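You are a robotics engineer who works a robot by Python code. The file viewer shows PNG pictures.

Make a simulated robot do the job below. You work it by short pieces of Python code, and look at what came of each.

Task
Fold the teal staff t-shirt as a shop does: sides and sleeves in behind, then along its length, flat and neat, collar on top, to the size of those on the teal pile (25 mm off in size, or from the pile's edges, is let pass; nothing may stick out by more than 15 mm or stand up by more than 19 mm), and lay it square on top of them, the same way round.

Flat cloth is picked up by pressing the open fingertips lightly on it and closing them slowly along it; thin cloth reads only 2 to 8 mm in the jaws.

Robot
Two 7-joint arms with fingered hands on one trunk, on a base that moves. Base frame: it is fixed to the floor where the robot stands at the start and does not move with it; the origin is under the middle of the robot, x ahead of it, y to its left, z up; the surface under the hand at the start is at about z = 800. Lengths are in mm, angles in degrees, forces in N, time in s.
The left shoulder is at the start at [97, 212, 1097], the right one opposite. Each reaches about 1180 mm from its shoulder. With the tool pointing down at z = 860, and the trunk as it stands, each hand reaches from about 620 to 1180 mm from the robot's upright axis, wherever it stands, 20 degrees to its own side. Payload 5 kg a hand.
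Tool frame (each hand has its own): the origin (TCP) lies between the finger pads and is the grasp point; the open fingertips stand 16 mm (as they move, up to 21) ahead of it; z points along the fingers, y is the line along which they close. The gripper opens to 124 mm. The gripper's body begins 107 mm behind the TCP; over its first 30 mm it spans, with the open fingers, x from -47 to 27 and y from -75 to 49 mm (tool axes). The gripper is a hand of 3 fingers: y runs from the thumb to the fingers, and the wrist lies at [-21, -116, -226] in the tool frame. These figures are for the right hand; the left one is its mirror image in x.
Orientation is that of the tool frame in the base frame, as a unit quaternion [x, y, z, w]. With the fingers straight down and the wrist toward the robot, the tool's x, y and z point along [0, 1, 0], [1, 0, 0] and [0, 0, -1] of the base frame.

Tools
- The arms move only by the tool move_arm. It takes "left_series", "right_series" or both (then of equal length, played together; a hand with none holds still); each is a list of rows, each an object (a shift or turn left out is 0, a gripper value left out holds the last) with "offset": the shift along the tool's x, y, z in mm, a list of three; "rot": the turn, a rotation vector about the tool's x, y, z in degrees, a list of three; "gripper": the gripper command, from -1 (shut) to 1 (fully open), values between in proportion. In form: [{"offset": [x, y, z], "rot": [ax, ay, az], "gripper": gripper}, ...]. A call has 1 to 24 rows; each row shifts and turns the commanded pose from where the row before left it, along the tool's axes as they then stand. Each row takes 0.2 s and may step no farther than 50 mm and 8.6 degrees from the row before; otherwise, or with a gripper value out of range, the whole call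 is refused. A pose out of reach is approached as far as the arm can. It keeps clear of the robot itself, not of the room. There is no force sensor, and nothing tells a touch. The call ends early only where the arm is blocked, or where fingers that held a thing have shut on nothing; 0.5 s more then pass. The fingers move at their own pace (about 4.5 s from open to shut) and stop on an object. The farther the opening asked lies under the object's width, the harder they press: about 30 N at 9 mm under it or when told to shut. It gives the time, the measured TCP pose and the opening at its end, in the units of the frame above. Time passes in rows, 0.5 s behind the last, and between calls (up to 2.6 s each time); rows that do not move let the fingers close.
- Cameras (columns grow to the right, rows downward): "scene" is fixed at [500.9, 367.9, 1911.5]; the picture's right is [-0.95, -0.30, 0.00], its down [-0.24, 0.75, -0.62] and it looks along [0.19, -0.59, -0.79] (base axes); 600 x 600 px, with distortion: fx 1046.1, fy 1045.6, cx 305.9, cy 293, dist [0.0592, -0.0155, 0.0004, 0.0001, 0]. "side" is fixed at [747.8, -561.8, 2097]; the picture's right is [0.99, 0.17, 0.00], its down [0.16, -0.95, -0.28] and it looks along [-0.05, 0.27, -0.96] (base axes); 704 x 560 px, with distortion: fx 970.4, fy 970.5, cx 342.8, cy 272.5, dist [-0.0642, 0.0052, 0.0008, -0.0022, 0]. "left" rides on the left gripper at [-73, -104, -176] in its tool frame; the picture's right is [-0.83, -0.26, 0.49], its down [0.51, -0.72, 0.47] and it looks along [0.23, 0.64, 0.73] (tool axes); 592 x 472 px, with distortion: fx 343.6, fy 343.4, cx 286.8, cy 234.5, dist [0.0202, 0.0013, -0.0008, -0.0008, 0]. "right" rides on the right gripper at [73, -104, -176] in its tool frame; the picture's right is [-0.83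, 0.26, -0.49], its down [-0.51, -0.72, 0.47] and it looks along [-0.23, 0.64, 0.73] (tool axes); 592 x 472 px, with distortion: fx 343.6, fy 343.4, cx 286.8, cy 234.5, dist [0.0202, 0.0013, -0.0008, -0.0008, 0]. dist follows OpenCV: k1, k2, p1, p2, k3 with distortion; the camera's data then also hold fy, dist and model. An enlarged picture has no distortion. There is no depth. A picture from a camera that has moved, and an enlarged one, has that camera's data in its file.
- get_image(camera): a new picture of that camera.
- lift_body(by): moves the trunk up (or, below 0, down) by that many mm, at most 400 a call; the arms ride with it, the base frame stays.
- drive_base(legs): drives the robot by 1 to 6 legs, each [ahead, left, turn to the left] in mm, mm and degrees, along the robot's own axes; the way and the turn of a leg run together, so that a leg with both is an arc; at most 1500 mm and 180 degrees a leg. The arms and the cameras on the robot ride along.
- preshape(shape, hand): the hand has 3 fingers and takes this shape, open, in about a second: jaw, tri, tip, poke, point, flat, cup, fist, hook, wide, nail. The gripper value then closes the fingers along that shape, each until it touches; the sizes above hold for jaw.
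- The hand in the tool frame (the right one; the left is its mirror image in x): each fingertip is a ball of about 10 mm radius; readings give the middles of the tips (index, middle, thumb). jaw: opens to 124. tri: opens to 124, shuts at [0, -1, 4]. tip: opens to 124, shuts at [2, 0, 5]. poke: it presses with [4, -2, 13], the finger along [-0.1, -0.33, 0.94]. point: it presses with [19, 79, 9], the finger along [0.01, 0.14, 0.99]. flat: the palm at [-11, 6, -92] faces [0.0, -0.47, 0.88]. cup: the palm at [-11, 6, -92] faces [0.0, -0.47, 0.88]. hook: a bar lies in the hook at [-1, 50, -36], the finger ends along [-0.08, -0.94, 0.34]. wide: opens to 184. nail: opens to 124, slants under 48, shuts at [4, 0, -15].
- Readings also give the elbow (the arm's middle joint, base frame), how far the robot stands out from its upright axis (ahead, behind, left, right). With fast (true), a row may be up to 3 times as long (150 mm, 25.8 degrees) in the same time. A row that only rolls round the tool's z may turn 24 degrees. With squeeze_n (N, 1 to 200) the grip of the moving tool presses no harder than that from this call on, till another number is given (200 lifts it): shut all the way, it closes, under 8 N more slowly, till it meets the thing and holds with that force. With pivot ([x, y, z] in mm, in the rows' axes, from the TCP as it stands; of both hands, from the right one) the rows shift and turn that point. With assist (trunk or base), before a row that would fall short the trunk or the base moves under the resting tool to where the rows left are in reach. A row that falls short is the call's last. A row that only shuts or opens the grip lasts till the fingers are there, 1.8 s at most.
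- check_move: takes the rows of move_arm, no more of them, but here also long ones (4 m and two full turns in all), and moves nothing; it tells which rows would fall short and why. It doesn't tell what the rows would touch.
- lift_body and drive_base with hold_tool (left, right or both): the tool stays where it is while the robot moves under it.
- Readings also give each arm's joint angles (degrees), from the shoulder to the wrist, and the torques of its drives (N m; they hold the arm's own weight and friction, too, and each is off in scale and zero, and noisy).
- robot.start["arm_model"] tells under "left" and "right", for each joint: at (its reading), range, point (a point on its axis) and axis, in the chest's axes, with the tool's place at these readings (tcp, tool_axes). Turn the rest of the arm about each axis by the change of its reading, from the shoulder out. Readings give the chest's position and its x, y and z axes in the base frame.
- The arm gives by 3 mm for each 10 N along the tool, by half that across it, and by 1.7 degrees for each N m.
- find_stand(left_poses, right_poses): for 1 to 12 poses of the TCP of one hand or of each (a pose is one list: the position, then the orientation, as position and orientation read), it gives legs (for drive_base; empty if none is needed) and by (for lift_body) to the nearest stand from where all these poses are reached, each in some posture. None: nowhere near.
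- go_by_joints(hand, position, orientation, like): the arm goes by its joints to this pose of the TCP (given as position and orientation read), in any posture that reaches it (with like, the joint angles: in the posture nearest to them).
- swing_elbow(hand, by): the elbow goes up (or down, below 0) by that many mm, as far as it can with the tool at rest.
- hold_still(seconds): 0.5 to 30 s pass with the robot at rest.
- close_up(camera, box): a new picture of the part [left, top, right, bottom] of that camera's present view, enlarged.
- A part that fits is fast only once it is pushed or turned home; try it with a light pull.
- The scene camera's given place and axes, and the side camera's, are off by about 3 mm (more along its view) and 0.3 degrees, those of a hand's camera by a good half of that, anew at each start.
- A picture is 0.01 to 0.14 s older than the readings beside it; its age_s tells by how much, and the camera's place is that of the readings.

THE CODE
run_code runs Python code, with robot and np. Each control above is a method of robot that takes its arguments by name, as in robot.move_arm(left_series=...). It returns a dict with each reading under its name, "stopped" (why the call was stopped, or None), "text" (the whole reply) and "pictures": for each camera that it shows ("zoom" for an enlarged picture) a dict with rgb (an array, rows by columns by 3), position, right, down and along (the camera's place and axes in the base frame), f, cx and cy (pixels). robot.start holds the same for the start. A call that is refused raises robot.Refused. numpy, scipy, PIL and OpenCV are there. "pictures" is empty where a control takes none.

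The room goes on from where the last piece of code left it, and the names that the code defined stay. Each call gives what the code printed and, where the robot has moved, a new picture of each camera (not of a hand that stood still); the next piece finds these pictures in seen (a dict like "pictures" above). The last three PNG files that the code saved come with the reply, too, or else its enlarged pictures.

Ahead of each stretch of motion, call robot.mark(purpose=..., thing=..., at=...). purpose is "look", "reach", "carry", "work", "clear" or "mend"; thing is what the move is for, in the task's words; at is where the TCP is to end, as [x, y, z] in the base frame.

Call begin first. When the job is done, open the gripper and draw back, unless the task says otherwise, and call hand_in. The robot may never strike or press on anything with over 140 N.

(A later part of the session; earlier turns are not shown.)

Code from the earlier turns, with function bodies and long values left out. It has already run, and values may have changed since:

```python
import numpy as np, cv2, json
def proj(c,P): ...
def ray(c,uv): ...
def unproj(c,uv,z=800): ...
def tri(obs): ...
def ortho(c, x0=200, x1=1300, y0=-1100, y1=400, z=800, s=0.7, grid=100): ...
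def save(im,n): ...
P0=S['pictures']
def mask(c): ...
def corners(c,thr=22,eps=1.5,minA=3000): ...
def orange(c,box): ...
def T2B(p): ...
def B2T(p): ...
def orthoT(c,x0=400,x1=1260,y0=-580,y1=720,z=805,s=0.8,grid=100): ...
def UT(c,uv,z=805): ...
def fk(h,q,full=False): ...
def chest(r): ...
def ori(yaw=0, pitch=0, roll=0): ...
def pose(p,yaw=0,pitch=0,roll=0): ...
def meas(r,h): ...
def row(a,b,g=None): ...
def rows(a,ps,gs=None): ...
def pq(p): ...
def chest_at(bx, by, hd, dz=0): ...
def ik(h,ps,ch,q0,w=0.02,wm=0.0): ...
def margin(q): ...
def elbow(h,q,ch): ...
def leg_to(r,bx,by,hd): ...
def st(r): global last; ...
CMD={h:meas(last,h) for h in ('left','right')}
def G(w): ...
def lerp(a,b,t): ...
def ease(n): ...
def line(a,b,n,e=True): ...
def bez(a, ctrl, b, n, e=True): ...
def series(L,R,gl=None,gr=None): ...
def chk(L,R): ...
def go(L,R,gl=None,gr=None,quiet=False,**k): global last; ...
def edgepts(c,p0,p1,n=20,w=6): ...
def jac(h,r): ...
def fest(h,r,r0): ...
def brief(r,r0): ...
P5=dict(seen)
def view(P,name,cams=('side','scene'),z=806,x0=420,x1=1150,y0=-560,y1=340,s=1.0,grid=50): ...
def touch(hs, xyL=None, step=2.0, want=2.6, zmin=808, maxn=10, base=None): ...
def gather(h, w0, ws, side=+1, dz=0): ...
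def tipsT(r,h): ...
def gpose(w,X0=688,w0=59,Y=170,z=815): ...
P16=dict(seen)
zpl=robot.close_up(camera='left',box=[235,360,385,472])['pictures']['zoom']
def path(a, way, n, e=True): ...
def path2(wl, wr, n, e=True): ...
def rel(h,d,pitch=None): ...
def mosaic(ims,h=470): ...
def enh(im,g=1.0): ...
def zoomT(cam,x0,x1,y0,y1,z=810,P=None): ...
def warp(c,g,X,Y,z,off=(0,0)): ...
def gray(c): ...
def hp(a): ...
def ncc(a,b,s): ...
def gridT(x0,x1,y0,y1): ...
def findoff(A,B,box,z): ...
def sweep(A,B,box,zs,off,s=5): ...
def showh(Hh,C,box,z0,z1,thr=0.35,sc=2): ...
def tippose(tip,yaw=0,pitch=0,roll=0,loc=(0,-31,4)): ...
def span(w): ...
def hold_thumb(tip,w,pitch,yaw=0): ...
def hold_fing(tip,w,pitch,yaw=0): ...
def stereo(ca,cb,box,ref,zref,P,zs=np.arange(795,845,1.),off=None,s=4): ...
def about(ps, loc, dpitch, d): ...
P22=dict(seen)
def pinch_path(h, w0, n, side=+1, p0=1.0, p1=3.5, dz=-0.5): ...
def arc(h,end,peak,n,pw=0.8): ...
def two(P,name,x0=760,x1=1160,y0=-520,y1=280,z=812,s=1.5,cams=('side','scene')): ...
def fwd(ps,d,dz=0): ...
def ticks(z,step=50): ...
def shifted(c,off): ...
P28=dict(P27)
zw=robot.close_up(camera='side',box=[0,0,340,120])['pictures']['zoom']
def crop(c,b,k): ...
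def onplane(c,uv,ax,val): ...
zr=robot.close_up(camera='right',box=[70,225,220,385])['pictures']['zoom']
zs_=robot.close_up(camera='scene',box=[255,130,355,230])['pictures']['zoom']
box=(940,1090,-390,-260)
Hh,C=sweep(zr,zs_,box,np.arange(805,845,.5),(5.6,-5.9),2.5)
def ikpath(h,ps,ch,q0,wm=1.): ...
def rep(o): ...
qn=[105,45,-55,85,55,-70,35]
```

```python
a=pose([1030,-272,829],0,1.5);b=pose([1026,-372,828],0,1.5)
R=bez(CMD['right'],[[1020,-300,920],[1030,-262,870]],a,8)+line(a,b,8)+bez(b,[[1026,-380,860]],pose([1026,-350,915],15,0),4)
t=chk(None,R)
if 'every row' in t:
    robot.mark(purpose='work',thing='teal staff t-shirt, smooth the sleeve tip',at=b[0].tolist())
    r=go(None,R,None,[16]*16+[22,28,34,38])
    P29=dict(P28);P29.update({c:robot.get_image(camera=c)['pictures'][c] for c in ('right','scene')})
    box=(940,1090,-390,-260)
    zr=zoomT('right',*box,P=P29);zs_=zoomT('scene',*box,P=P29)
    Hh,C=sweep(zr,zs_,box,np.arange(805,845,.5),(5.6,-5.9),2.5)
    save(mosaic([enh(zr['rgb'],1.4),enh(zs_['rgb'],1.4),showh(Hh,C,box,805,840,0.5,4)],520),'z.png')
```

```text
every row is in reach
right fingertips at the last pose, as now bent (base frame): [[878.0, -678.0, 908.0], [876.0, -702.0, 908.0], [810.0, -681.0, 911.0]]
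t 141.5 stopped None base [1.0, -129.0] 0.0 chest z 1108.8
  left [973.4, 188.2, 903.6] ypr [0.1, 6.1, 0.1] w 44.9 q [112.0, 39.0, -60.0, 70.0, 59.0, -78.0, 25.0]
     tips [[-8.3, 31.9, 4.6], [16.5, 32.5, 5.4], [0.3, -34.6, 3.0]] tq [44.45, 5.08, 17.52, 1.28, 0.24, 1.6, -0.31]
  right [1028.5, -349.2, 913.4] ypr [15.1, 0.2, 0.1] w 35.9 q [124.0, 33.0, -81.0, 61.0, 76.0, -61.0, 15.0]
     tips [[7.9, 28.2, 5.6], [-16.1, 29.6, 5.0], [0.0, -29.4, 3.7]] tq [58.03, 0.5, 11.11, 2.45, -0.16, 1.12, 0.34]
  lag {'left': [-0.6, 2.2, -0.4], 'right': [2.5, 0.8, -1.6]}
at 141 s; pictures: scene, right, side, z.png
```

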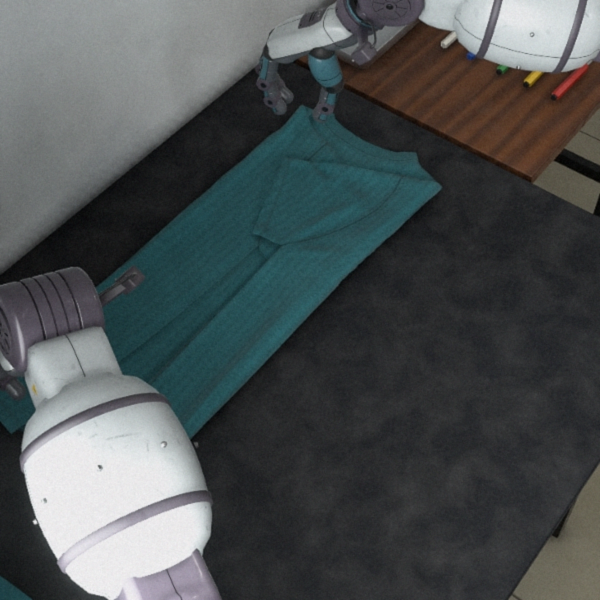

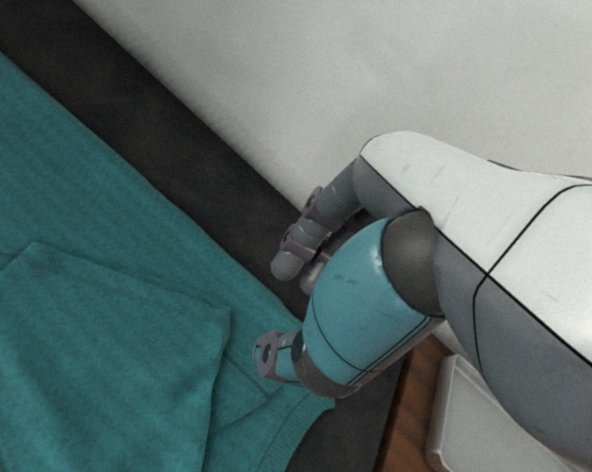

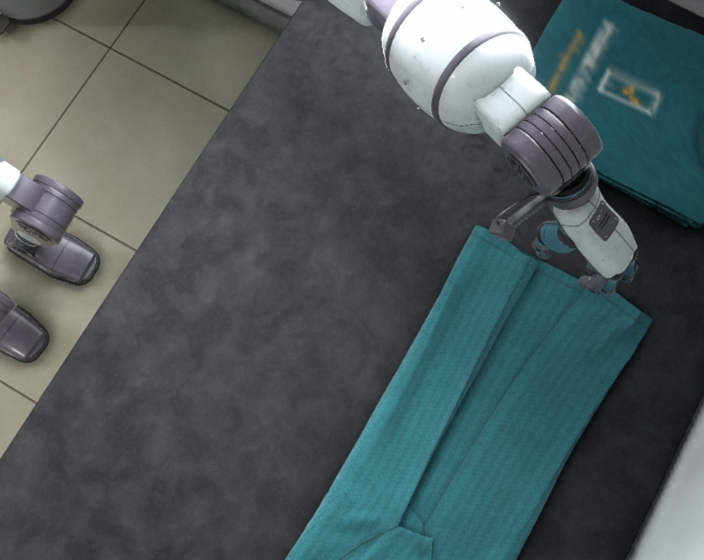

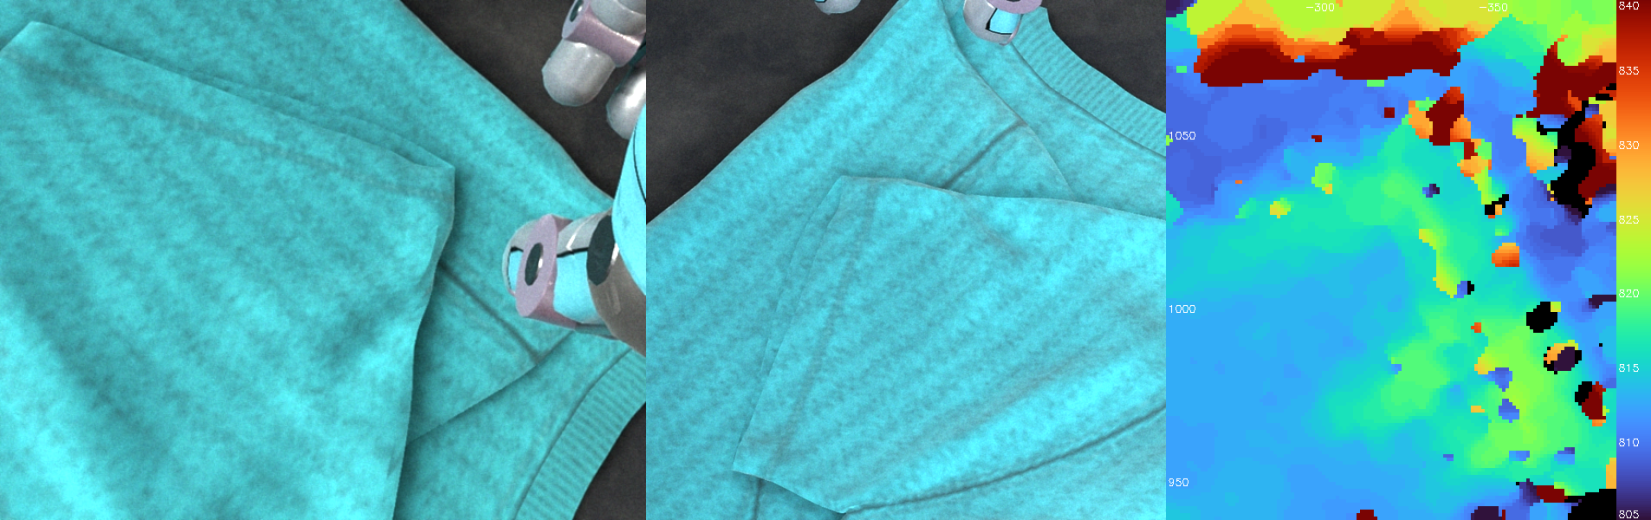

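```python
robot.mark(purpose='reach',thing='teal staff t-shirt, hem',at=T2B([1062,180,825]).tolist())
r=robot.drive_base(legs=[leg_to(last,190,-90,0)],hold_tool='both');st(r);print(r['text'][-300:])
CMD={h:meas(last,h) for h in ('left','right')}
L=bez(CMD['left'],[[900,190,920]],pose([888,176,875],-90,1.5),15)
R=bez(CMD['right'],[[1050,-200,940],[1062,100,930]],pose([1062,176,875],90,1.5),15)
t=chk(L,R)
```

```text
t 146.1 stopped None base [189.0, -94.0] 0.0 chest z 1107.5
  left [972.6, 189.3, 904.0] ypr [0.1, 6.2, 0.1] w 44.9 q [106.0, 56.0, -58.0, 107.0, 61.0, -86.0, 45.0]
     tips [[-8.3, 31.9, 4.6], [16.5, 32.5, 5.4], [0.3, -34.6, 3.0]] tq [32.97, 5.69, 19.72, -2.03, -0.21, 1.61, -0.41]
  right [1027.2, -348.5, 913.6] ypr [15.0, 0.5, 0.1] w 37.5 q [123.0, 56.0, -81.0, 100.0, 71.0, -65.0, 32.0]
     tips [[7.9, 28.2, 5.6], [-16.1, 29.6, 5.0], [-0.4, -29.8, 3.9]] tq [44.48, 0.53, 13.47, 0.42, -0.59, 0.76, 0.2]
ight_elbow: [314.0, -839.8, 1087.0]
trunk travel left (down, up): [-285.0, 278.0]
robot x, y, heading: [145.2, -153.6, -20.2]
stands out: [920.0, 300.0, 680.0, 680.0]
chest position: [221.6, -180.1, 1107.5]
chest axes: [[0.7628, -0.2796, -0.5831], [0.3442, 0.9389, 0.0001], [0.5475, -0.2008, 0.8124]]
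every row is in reach
left fingertips at the last pose, as now bent (base frame): [[875.0, -170.0, 870.0], [898.0, -179.0, 870.0], [906.0, -111.0, 871.0]]
right fingertips at the last pose, as now bent (base frame): [[1059.0, -174.0, 871.0], [1082.0, -181.0, 871.0], [1046.0, -231.0, 871.0]]
at 146 s; pictures: scene, side
```

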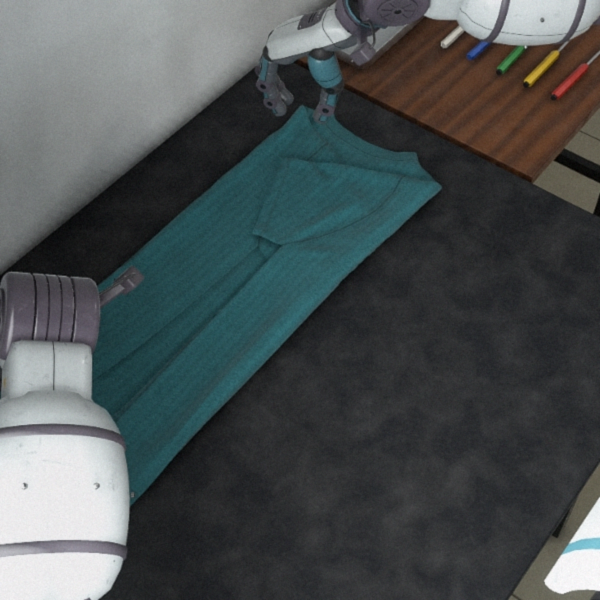

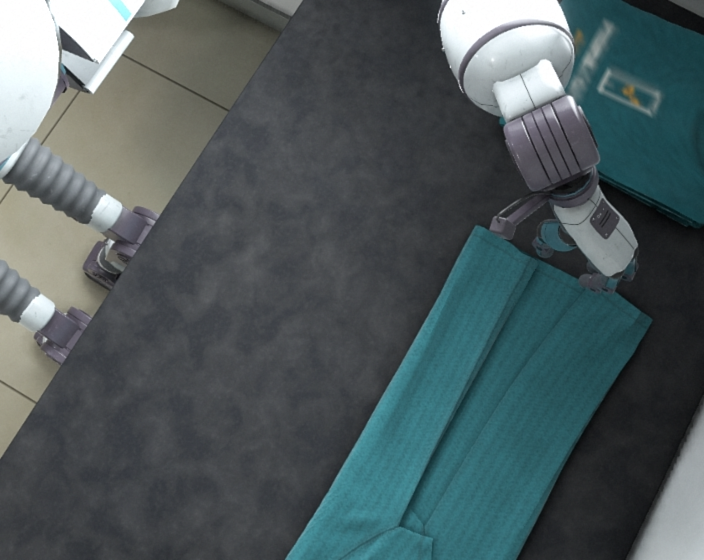

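```python
L=bez(CMD['left'],[[900,185,920]],pose([888,169,862],-90,1.5),16)
R=bez(CMD['right'],[[1050,-200,940],[1062,100,930]],pose([1062,172,858],90,1.0),16)
r=go(L,R,42,42);print(r['stands out'],np.round(B2T(r['left_elbow'])))
```

```text
t 149.9 stopped None base [189.0, -94.0] 0.0 chest z 1107.6
  left [888.6, 168.2, 862.6] ypr [-89.7, -1.6, 0.2] w 42.8 q [96.0, 58.0, -51.0, 100.0, 108.0, -81.0, -53.0]
     tips [[-7.8, 31.0, 5.2], [15.5, 30.1, 5.3], [-0.9, -30.9, 3.4]] tq [29.81, 13.25, 19.89, -0.05, 1.42, 1.16, -0.56]
  right [1061.6, 171.3, 858.3] ypr [90.2, -1.1, 0.1] w 40.7 q [119.0, -2.0, -77.0, 47.0, 103.0, -68.0, -47.0]
     tips [[8.0, 30.6, 3.9], [-15.6, 31.3, 5.0], [0.0, -31.5, 4.8]] tq [58.27, -2.75, 9.46, 6.06, 1.06, 0.68, 0.26]
  lag {'left': [0.6, -0.8, 0.6], 'right': [-0.4, -0.7, 0.3]}
[960.0, 300.0, 700.0, 280.0] [539. 509. 978.]
at 150 s; pictures: scene, right, left, side
```

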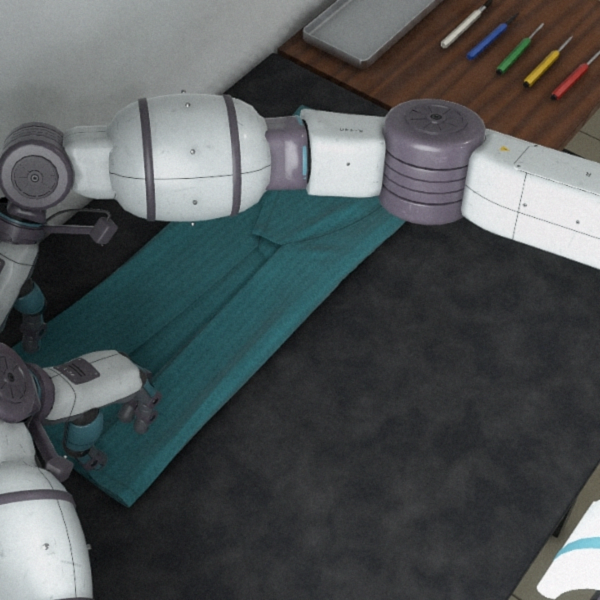

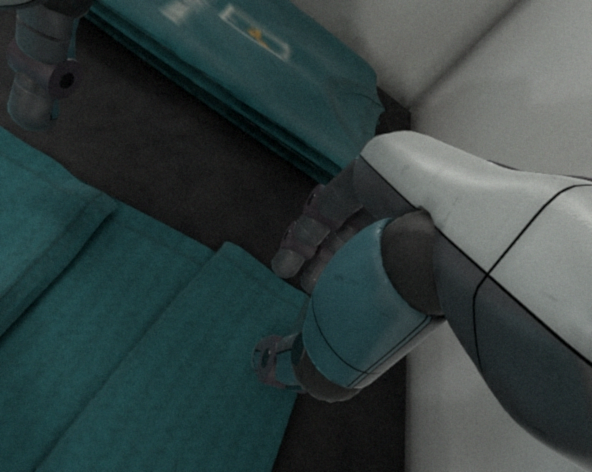

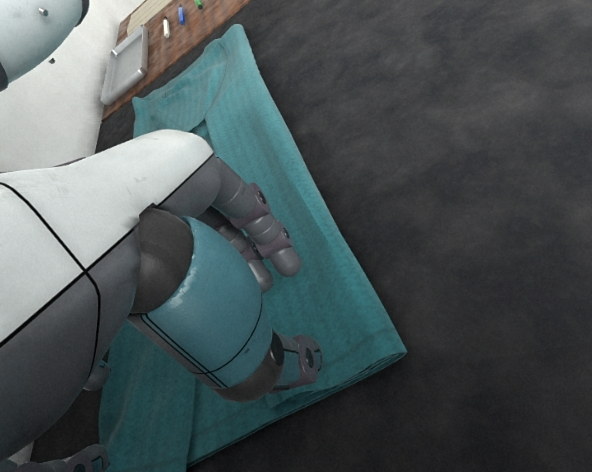

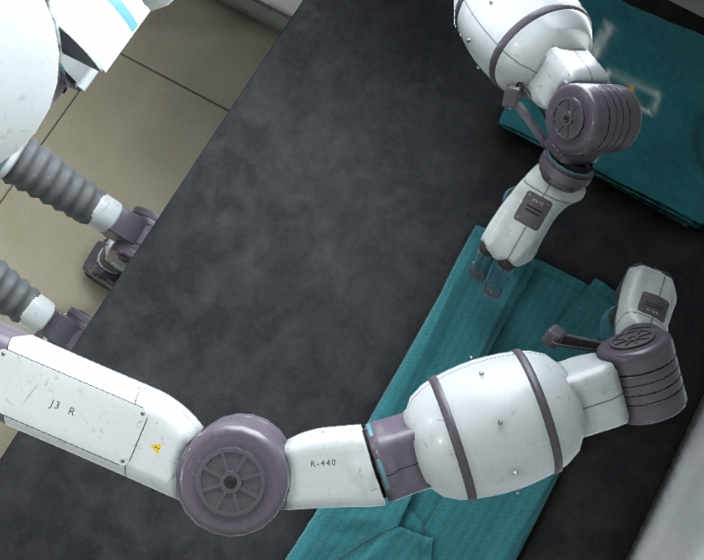

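```python
P30=dict(seen)
zl=robot.close_up(camera='left',box=[230,310,430,472])['pictures']['zoom']
zr=robot.close_up(camera='right',box=[150,200,350,400])['pictures']['zoom']
zpr=robot.close_up(camera='right',box=[70,0,420,220])['pictures']['zoom']
save(mosaic([enh(zl['rgb']),enh(zr['rgb']),enh(zpr['rgb'],.8)],470),'z.png')
save(np.hstack([orthoT(dict(P30['left'],rgb=enh(P30['left']['rgb'],.8)),800,1150,60,260,812,2,25),orthoT(dict(P30['right'],rgb=enh(P30['right']['rgb'],.7)),800,1150,60,260,809,2,25)]),'h.png')
```

```text
at 150 s; pictures: z.png, h.png
```

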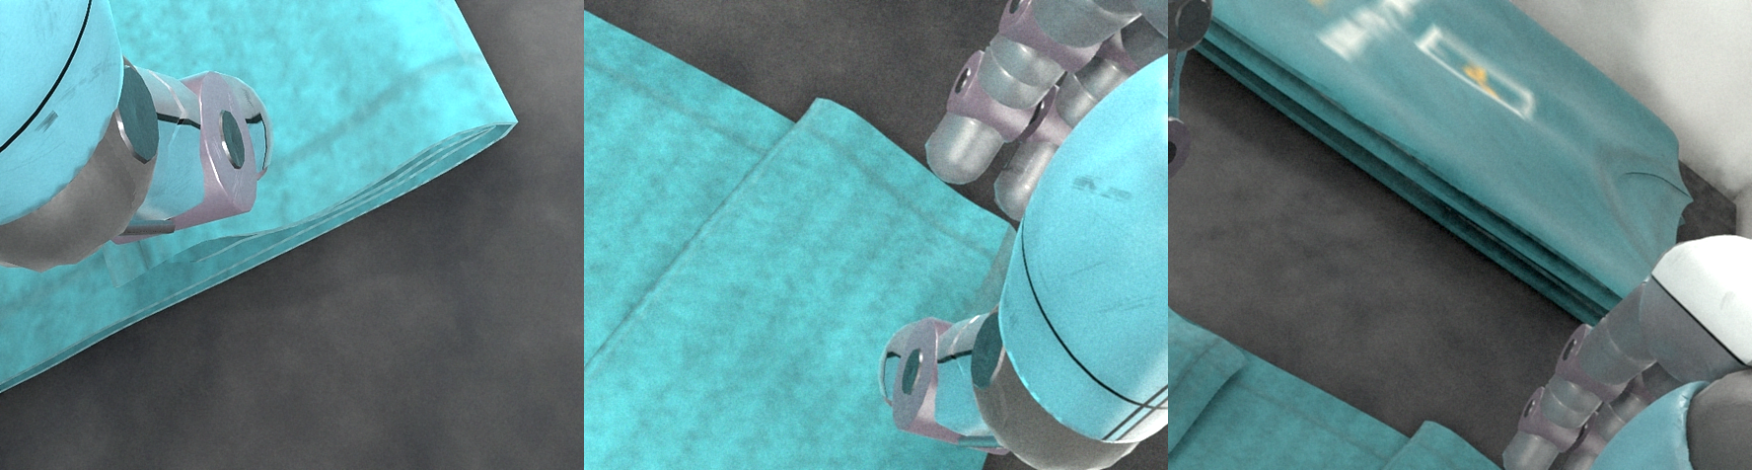

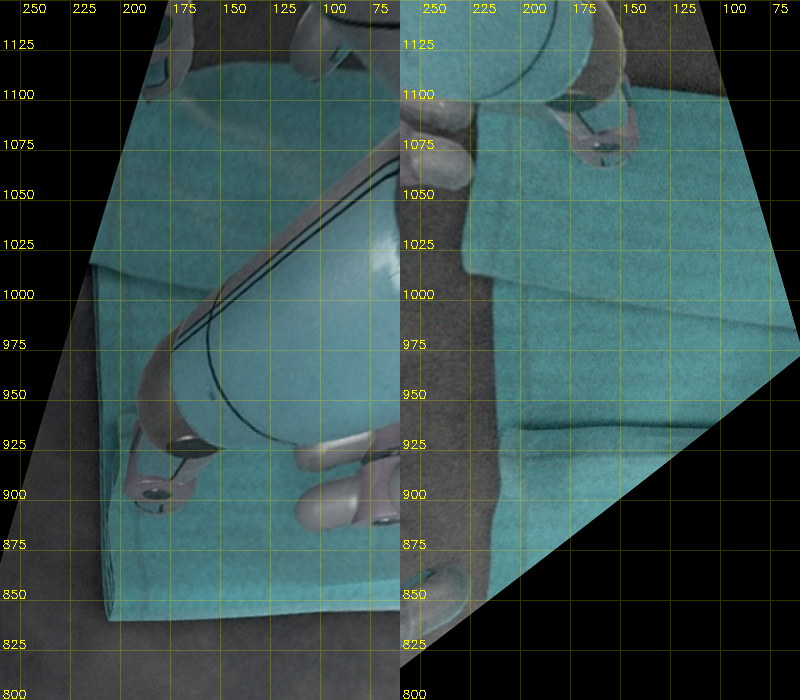

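```python
WL=WR=54
robot.mark(purpose='reach',thing='teal staff t-shirt, hem',at=T2B([1062,168,821]).tolist())
L=line(CMD['left'],pose([888,162,829],-90,1.3),4);R=line(CMD['right'],pose([1060,168,826],90,0.2),4)
r=go(L,R,WL,WR);print(tipsT(r,'left').tolist(),tipsT(r,'right').tolist())
r=touch(('left','right'),step=3,want=3.8);print(tipsT(r,'left').tolist(),tipsT(r,'right').tolist())
```

```text
t 151.9 stopped None base [189.0, -94.0] 0.0 chest z 1108.2
  left [888.2, 160.2, 828.6] ypr [-89.7, -1.6, 0.2] w 53.6 q [94.0, 58.0, -53.0, 100.0, 106.0, -79.0, -54.0]
     tips [[-8.4, 35.7, 4.9], [16.2, 36.9, 5.1], [0.0, -37.1, 2.8]] tq [30.7, 12.55, 19.46, 0.7, 1.42, 1.39, -0.27]
  right [1059.8, 166.9, 826.4] ypr [90.1, -0.6, 0.1] w 50.8 q [118.0, -2.0, -79.0, 48.0, 103.0, -66.0, -47.0]
     tips [[8.8, 36.2, 5.6], [-15.8, 35.7, 5.3], [-1.7, -36.5, 4.2]] tq [58.77, -2.37, 8.6, 5.86, 1.04, 0.48, 0.24]
  lag {'left': [0.2, -1.8, -0.4], 'right': [-0.2, -1.1, 0.4]}
[[880.0, 124.3, 824.7], [904.6, 123.2, 824.6], [888.1, 197.2, 824.8]] [[1050.9, 203.1, 821.2], [1075.5, 202.7, 821.4], [1061.5, 130.4, 821.8]]
{'left': (np.float64(826.0), np.float64(825.7), np.float64(-0.9)), 'right': (np.float64(823.0), np.float64(823.4), np.float64(0.7))}
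{'left': (np.float64(823.0), np.float64(823.5), np.float64(1.5)), 'right': (np.float64(820.0), np.float64(821.1), np.float64(0.4))}
{'left': (np.float64(820.0), np.float64(823.2), np.float64(7.2)), 'right': (np.float64(817.0), np.float64(819.8), np.float64(4.1))}
{'left': (np.float64(820.0), np.float64(822.6), np.float64(5.2)), 'right': (np.float64(815.3), np.float64(819.6), np.float64(8.0))}
{'left': (np.float64(818.9), np.float64(822.9), np.float64(6.7)), 'right': (np.float64(815.3), np.float64(819.8), np.float64(5.5))}
[[879.6, 125.1, 818.8], [903.9, 125.2, 818.8], [888.0, 198.9, 818.0]] [[1051.4, 204.5, 814.5], [1074.4, 203.7, 815.1], [1059.3, 129.6, 815.4]]
at 156 s; pictures: scene, right, left, side
```

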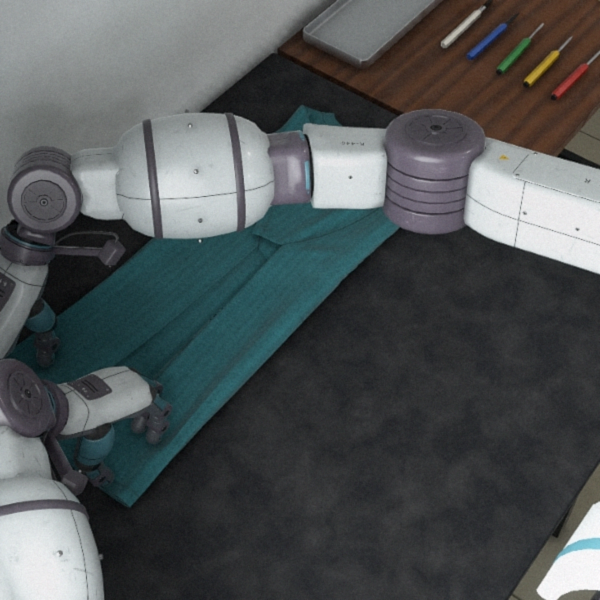

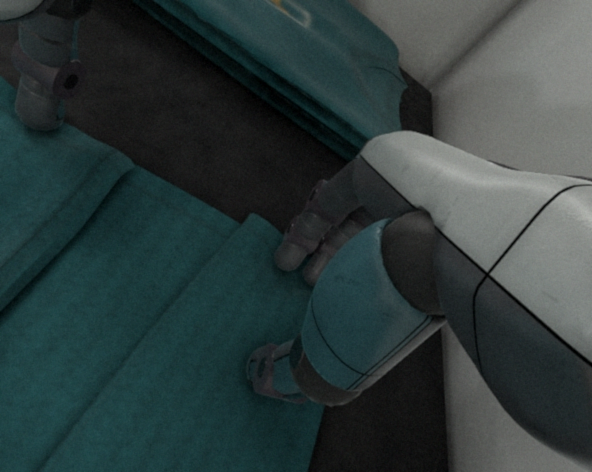

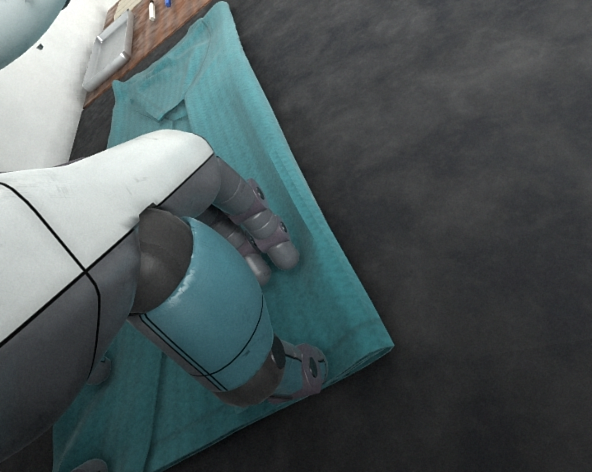

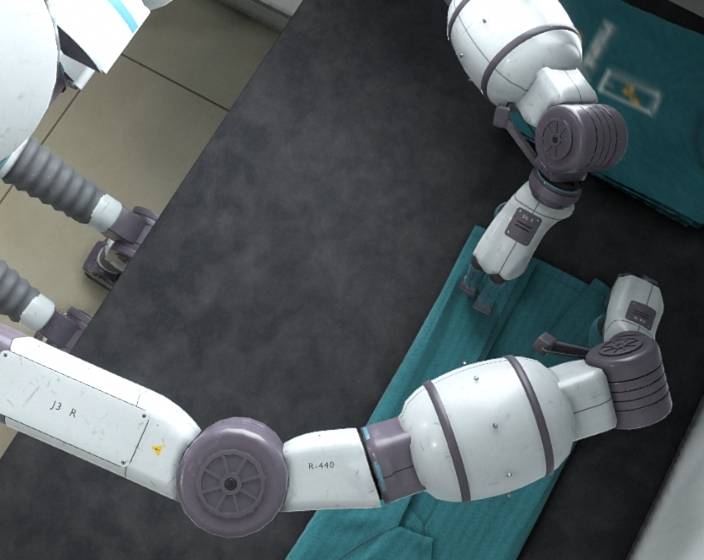

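```python
P31=dict(seen)
robot.mark(purpose='work',thing='teal staff t-shirt, pinch the hem',at=T2B([1060,143,819]).tolist())
L,gl=pinch_path('left',WL,12,+1,-0.2,3.0);R,gr=pinch_path('right',WR,12,-1,0.4,3.0)
r=go(L,R,gl,gr);print(tipsT(r,'left').tolist(),tipsT(r,'right').tolist())
z1_=robot.close_up(camera='left',box=[200,220,420,420])['pictures']['zoom']
z2_=robot.close_up(camera='right',box=[170,200,370,400])['pictures']['zoom']
z3_=robot.close_up(camera='scene',box=[60,390,180,510])['pictures']['zoom']
save(mosaic([enh(z['rgb'],.8) for z in (z1_,z2_,z3_)]),'z.png')
```

```text
t 160.6 stopped None base [189.0, -94.0] 0.0 chest z 1107.1
  left [888.2, 136.9, 821.6] ypr [-89.7, -4.3, -0.1] w 10.8 q [92.0, 56.0, -52.0, 100.0, 107.0, -77.0, -54.0]
     tips [[-8.0, 15.0, 4.3], [15.2, 15.0, 3.7], [-1.1, -8.4, 0.7]] tq [26.33, 11.36, 18.94, 0.29, 1.12, 1.1, -0.41]
  right [1058.5, 142.3, 818.2] ypr [90.0, -3.3, -0.0] w 9.9 q [116.0, 3.0, -78.0, 52.0, 104.0, -64.0, -48.0]
     tips [[8.2, 13.5, 3.1], [-14.9, 14.3, 3.3], [0.5, -8.1, 1.5]] tq [53.0, -1.68, 6.8, 4.05, 0.15, 0.07, 0.27]
  lag {'left': [0.2, -0.1, 3.2], 'right': [-1.5, -0.7, 3.4]}
[[880.2, 121.6, 818.4], [903.4, 121.7, 819.0], [887.0, 145.2, 820.3]] [[1050.2, 156.0, 815.9], [1073.3, 156.8, 815.7], [1058.0, 134.3, 816.2]]
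at 162 s; pictures: scene, right, left, side, z.png
```

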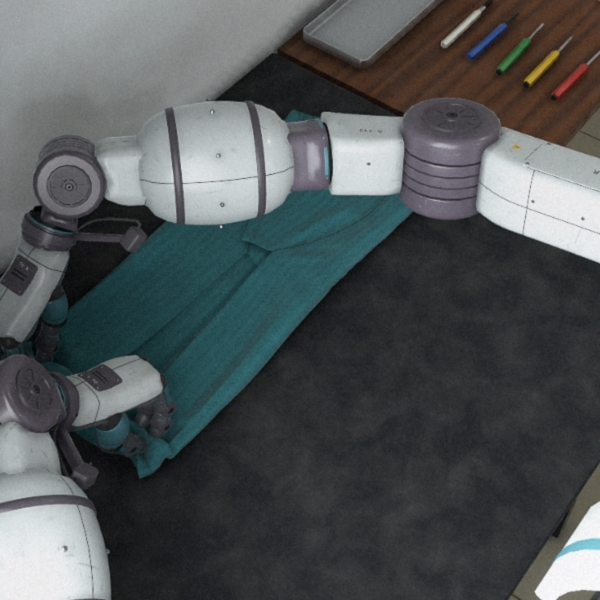

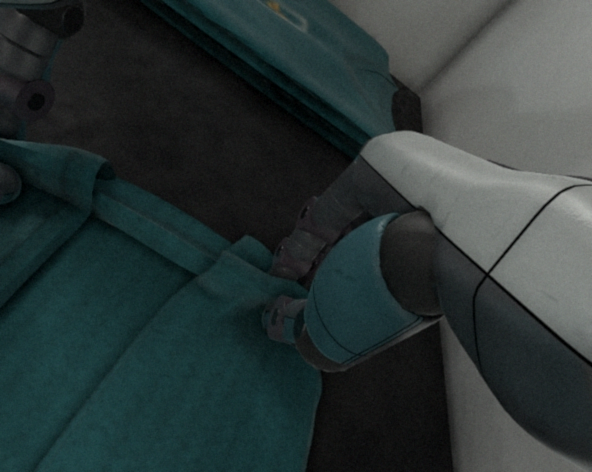

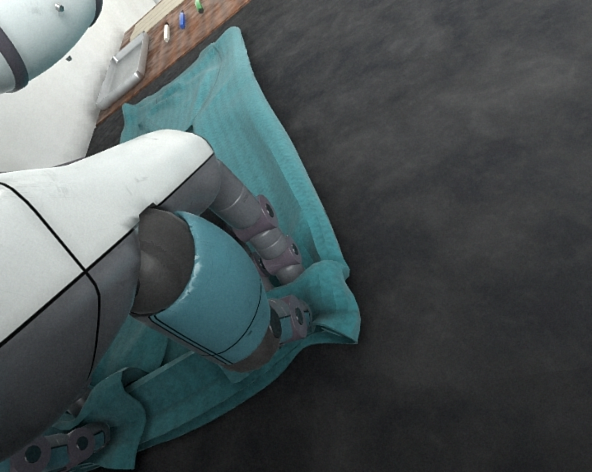

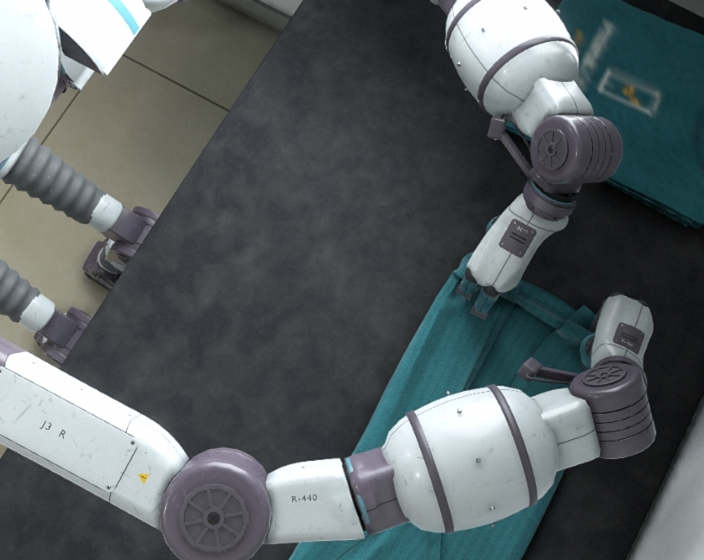

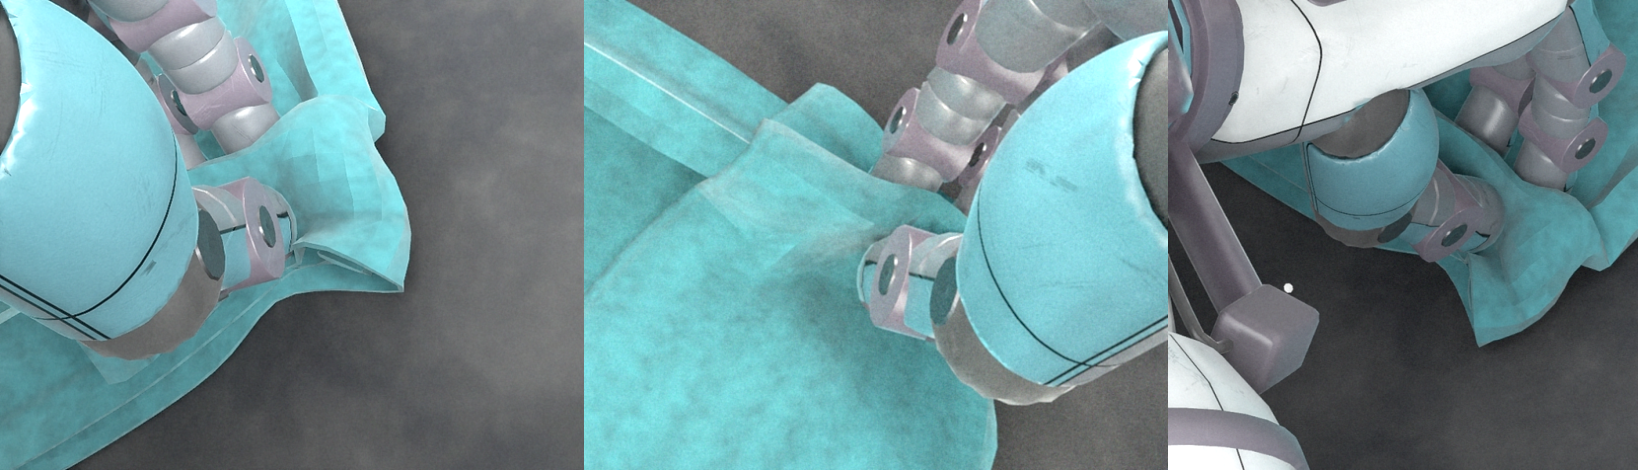

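```python
P32=dict(seen)
a=orthoT(dict(P29['scene'],rgb=enh(P29['scene']['rgb'],.7)),780,1160,-520,0,812,1.5,50);b=orthoT(dict(P32['scene'],rgb=enh(P32['scene']['rgb'],.7)),780,1160,-520,0,812,1.5,50)
zc=robot.close_up(camera='left',box=[90,10,290,150])['pictures']['zoom']
zc0=P31['left']
save(np.hstack([a,b]),'v.png')
save(np.hstack([orthoT(P31['left'],780,1160,-520,0,816,1.5,50),orthoT(P32['left'],780,1160,-520,0,816,1.5,50)]),'h.png')
def shiftof(A,B,box,z=812):
    o,q=findoff(A,B,box,z);return np.round(o,1),round(q,2)
print(shiftof(P29['scene'],P32['scene'],(930,1010,-235,-170)),shiftof(P29['scene'],P32['scene'],(820,900,-300,-220)))
```

```text
(array([ 4. , 17.6]), 0.79) (array([ 3.8, 16.8]), 0.67)
at 165 s; pictures: v.png, h.png
```

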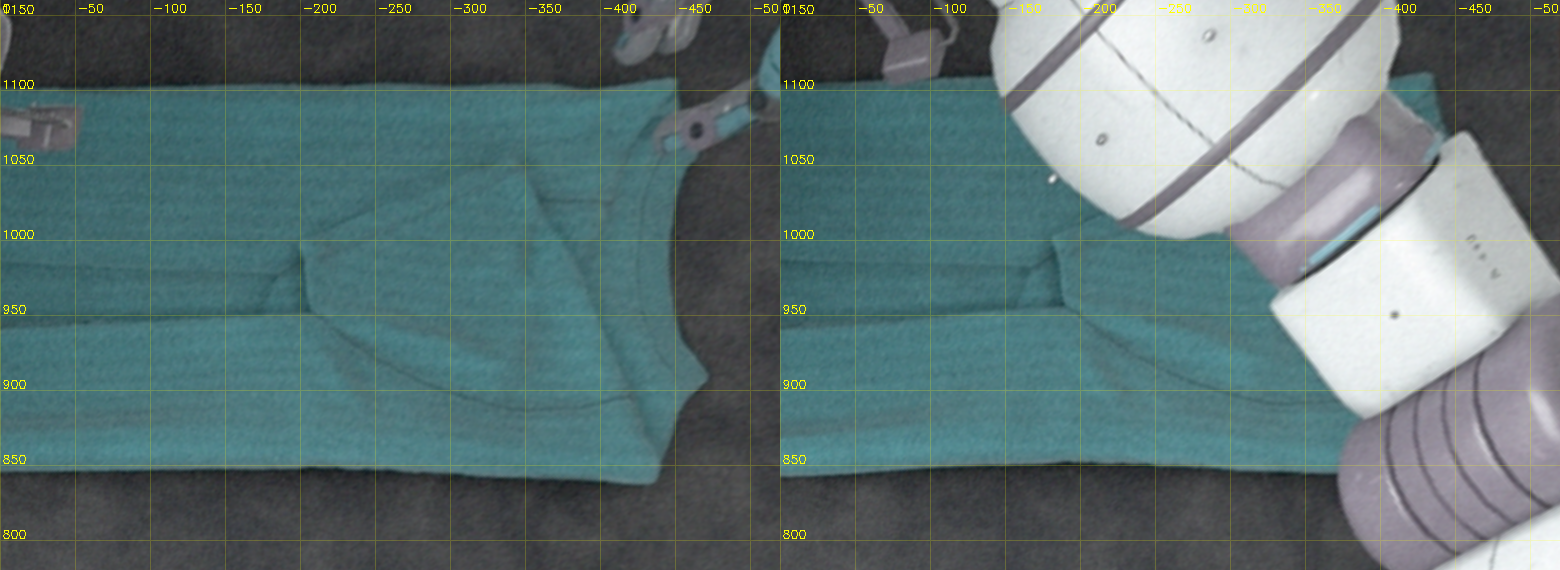

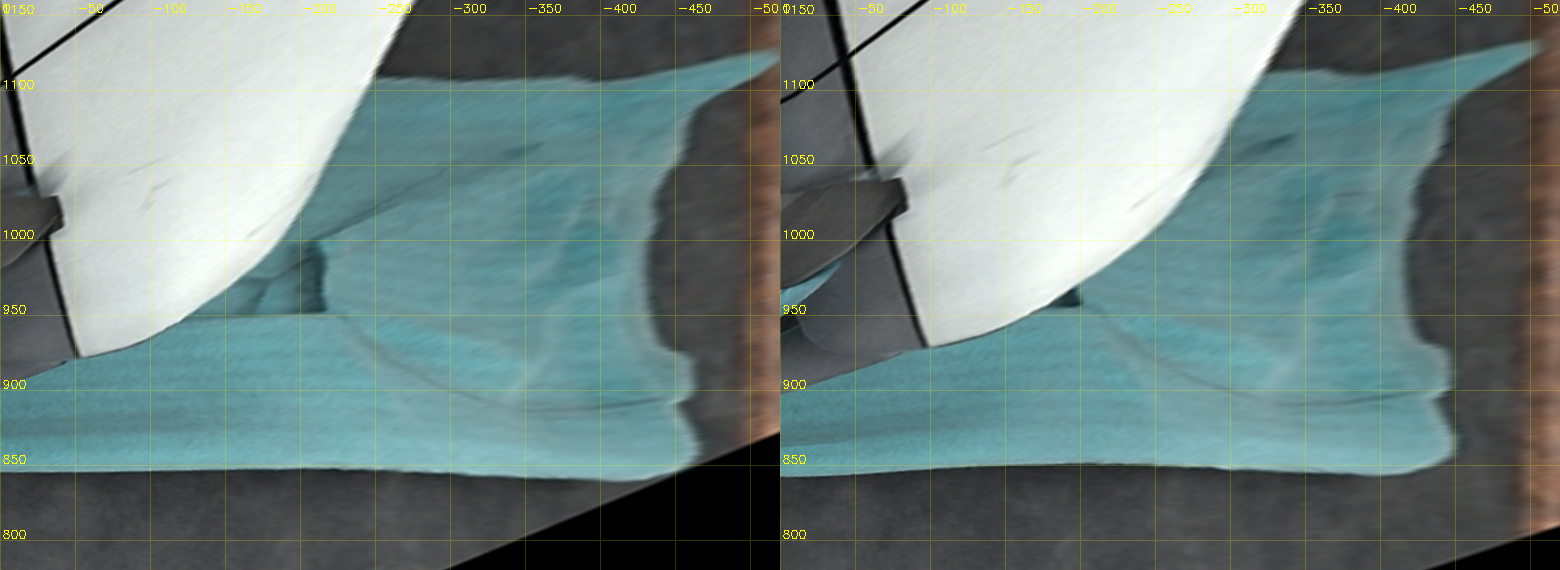

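```python
sc28=shifted(P28['scene'],(5.6,-5.9))
p,e=tri([(P28['right'],(283,290)),(sc28,(301.5,105))]);print('far corner',np.round(B2T(p),1),e)
p,e=tri([(P22['right'],(291,35)),(shifted(P22['scene'],(5.6,-5)),(300.5,104))]);print('far corner',np.round(B2T(p),1),e)
p,e=tri([(P31['left'],(116,80)),(shifted(P29['scene'],(2,0)),(301.5,105))]);print('far corner L',np.round(B2T(p),1),e)
save(mosaic([enh(zc['rgb'],1.2),crop(P28['right'],(200,240,340,400),3),crop(P29['scene'],(270,85,370,165),6)],480),'z.png')
```

```text
far corner [1090.5 -430.2  827.3] [array([-0.2,  0.4]), array([-0.2, -0.1])]
far corner [1090.4 -427.8  830.1] [array([ 0.8, -0.1]), array([-0.4,  0.7])]
far corner L [1085.1 -428.8  835.1] [array([-1.5,  0.5]), array([1.5, 1. ])]
at 165 s; pictures: z.png
```

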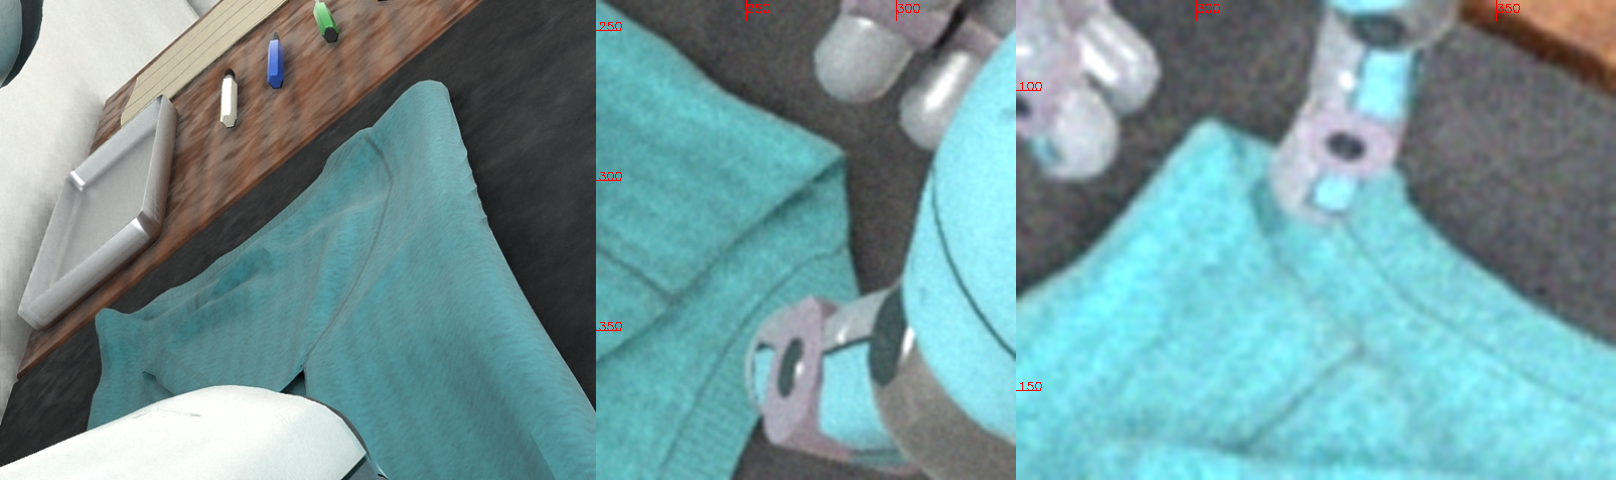

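```python
L=arc('left',pose([880,-305,856],-90,-6),188,22,0.9);R=arc('right',pose([1050,-317,852],90,6),195,22,0.9)
t=chk(L,R)
if 'every row' in t:
    robot.mark(purpose='work',thing='teal staff t-shirt, fold along its length',at=R[-1][0].tolist())
    r=go(L,R)
```

```text
every row is in reach
left fingertips at the last pose, as now bent (base frame): [[707.0, -601.0, 851.0], [730.0, -610.0, 851.0], [722.0, -583.0, 856.0]]
right fingertips at the last pose, as now bent (base frame): [[871.0, -644.0, 849.0], [895.0, -653.0, 849.0], [870.0, -667.0, 849.0]]
t 169.5 stopped None base [189.0, -94.0] 0.0 chest z 1107.3
  left [880.4, -306.1, 856.6] ypr [-89.9, 5.6, 0.1] w 9.2 q [111.0, 12.0, -72.0, 90.0, 84.0, -74.0, -16.0]
     tips [[-9.9, 15.4, 3.9], [15.0, 14.0, 3.9], [-1.9, -7.7, 2.1]] tq [41.66, 0.44, 19.75, 1.27, 0.96, 1.5, -0.37]
  right [1048.7, -318.0, 852.4] ypr [89.9, -6.1, -0.1] w 8.5 q [112.0, 43.0, -69.0, 69.0, 116.0, -79.0, -67.0]
     tips [[6.6, 13.2, 3.5], [-15.9, 13.0, 2.1], [0.5, -8.1, 1.5]] tq [52.55, 4.29, 11.89, 5.22, 1.43, 0.17, 0.37]
  lag {'left': [0.4, -1.1, 0.6], 'right': [-1.3, -1.0, 0.4]}
at 170 s; pictures: scene, right, left, side
```

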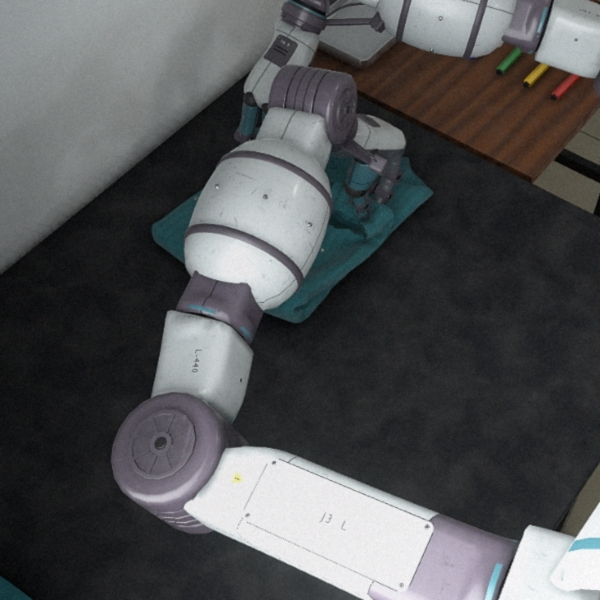

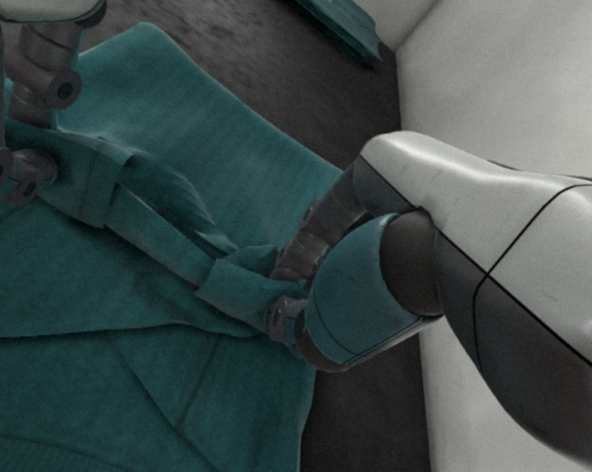

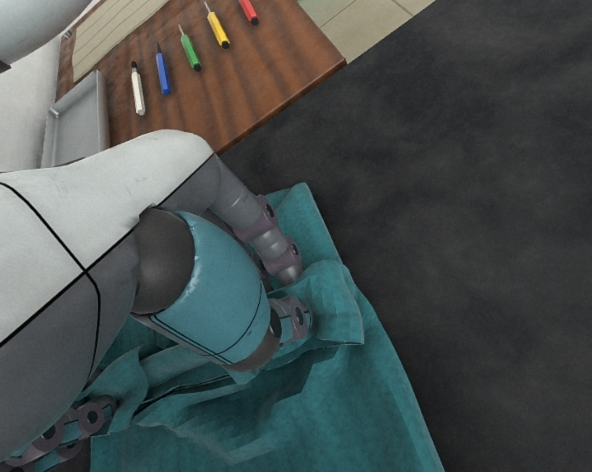

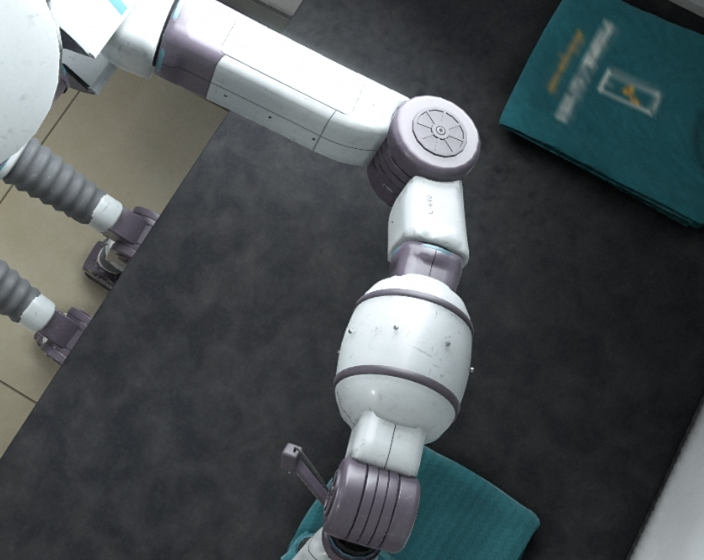

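```python
P33={c:robot.get_image(camera=c)['pictures'][c] for c in ('scene','side','left','right')}
save(mosaic([enh(P33[c]['rgb']) for c in ('scene','side')],600),'a.png')
save(mosaic([enh(P33[c]['rgb']) for c in ('left','right')],560),'b.png')
```

```text
(Hh, C, box, z0, z1, thr=0.35, sc=2)
at 175 s; pictures: a.png, b.png
```

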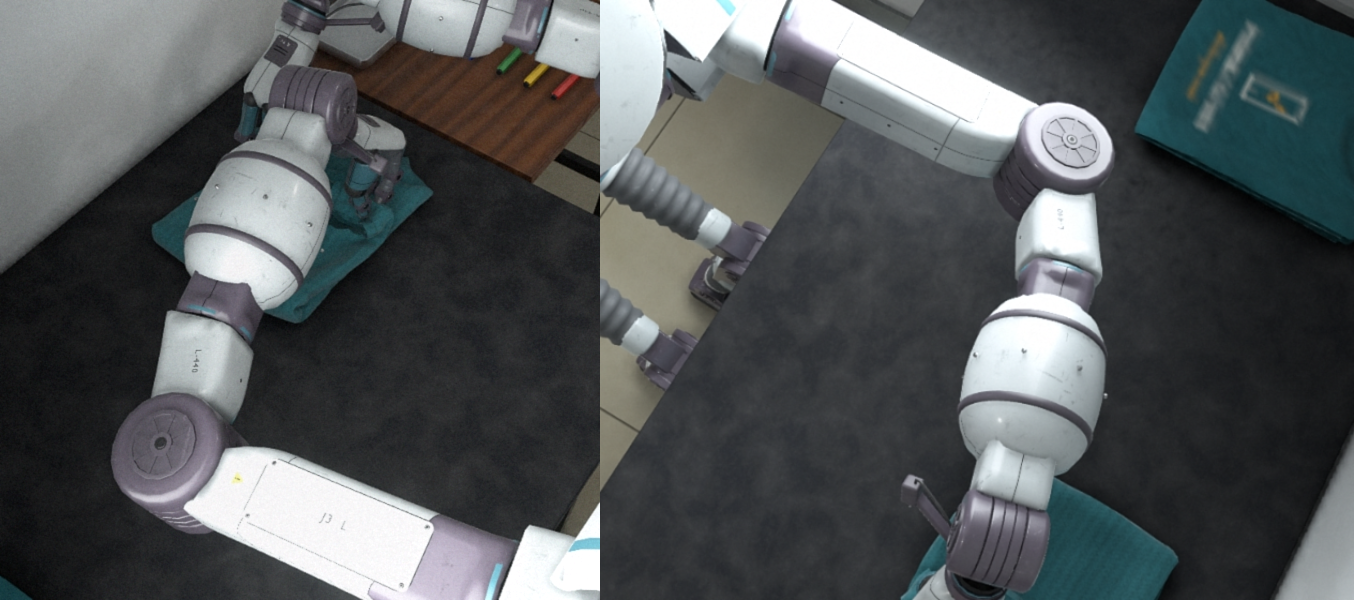

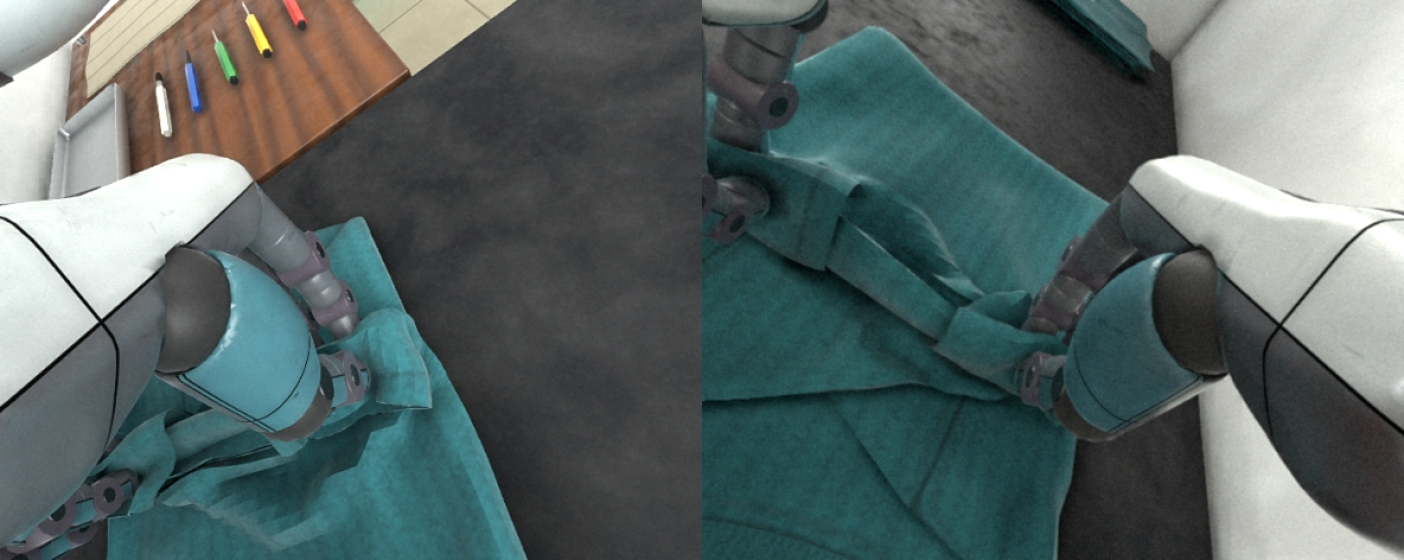

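```python
two(P33,'a.png',780,1160,-500,20,812,1.5,('side','scene'))
two(P33,'b.png',780,1160,-500,20,815,1.5,('right','left'))
st(last)
```

```text
t 169.5 stopped None base [189.0, -94.0] 0.0 chest z 1107.3
  left [880.4, -306.1, 856.6] ypr [-89.9, 5.6, 0.1] w 9.2 q [111.0, 12.0, -72.0, 90.0, 84.0, -74.0, -16.0]
     tips [[-9.9, 15.4, 3.9], [15.0, 14.0, 3.9], [-1.9, -7.7, 2.1]] tq [41.66, 0.44, 19.75, 1.27, 0.96, 1.5, -0.37]
  right [1048.7, -318.0, 852.4] ypr [89.9, -6.1, -0.1] w 8.5 q [112.0, 43.0, -69.0, 69.0, 116.0, -79.0, -67.0]
     tips [[6.6, 13.2, 3.5], [-15.9, 13.0, 2.1], [0.5, -8.1, 1.5]] tq [52.55, 4.29, 11.89, 5.22, 1.43, 0.17, 0.37]
at 175 s; pictures: a.png, b.png
```

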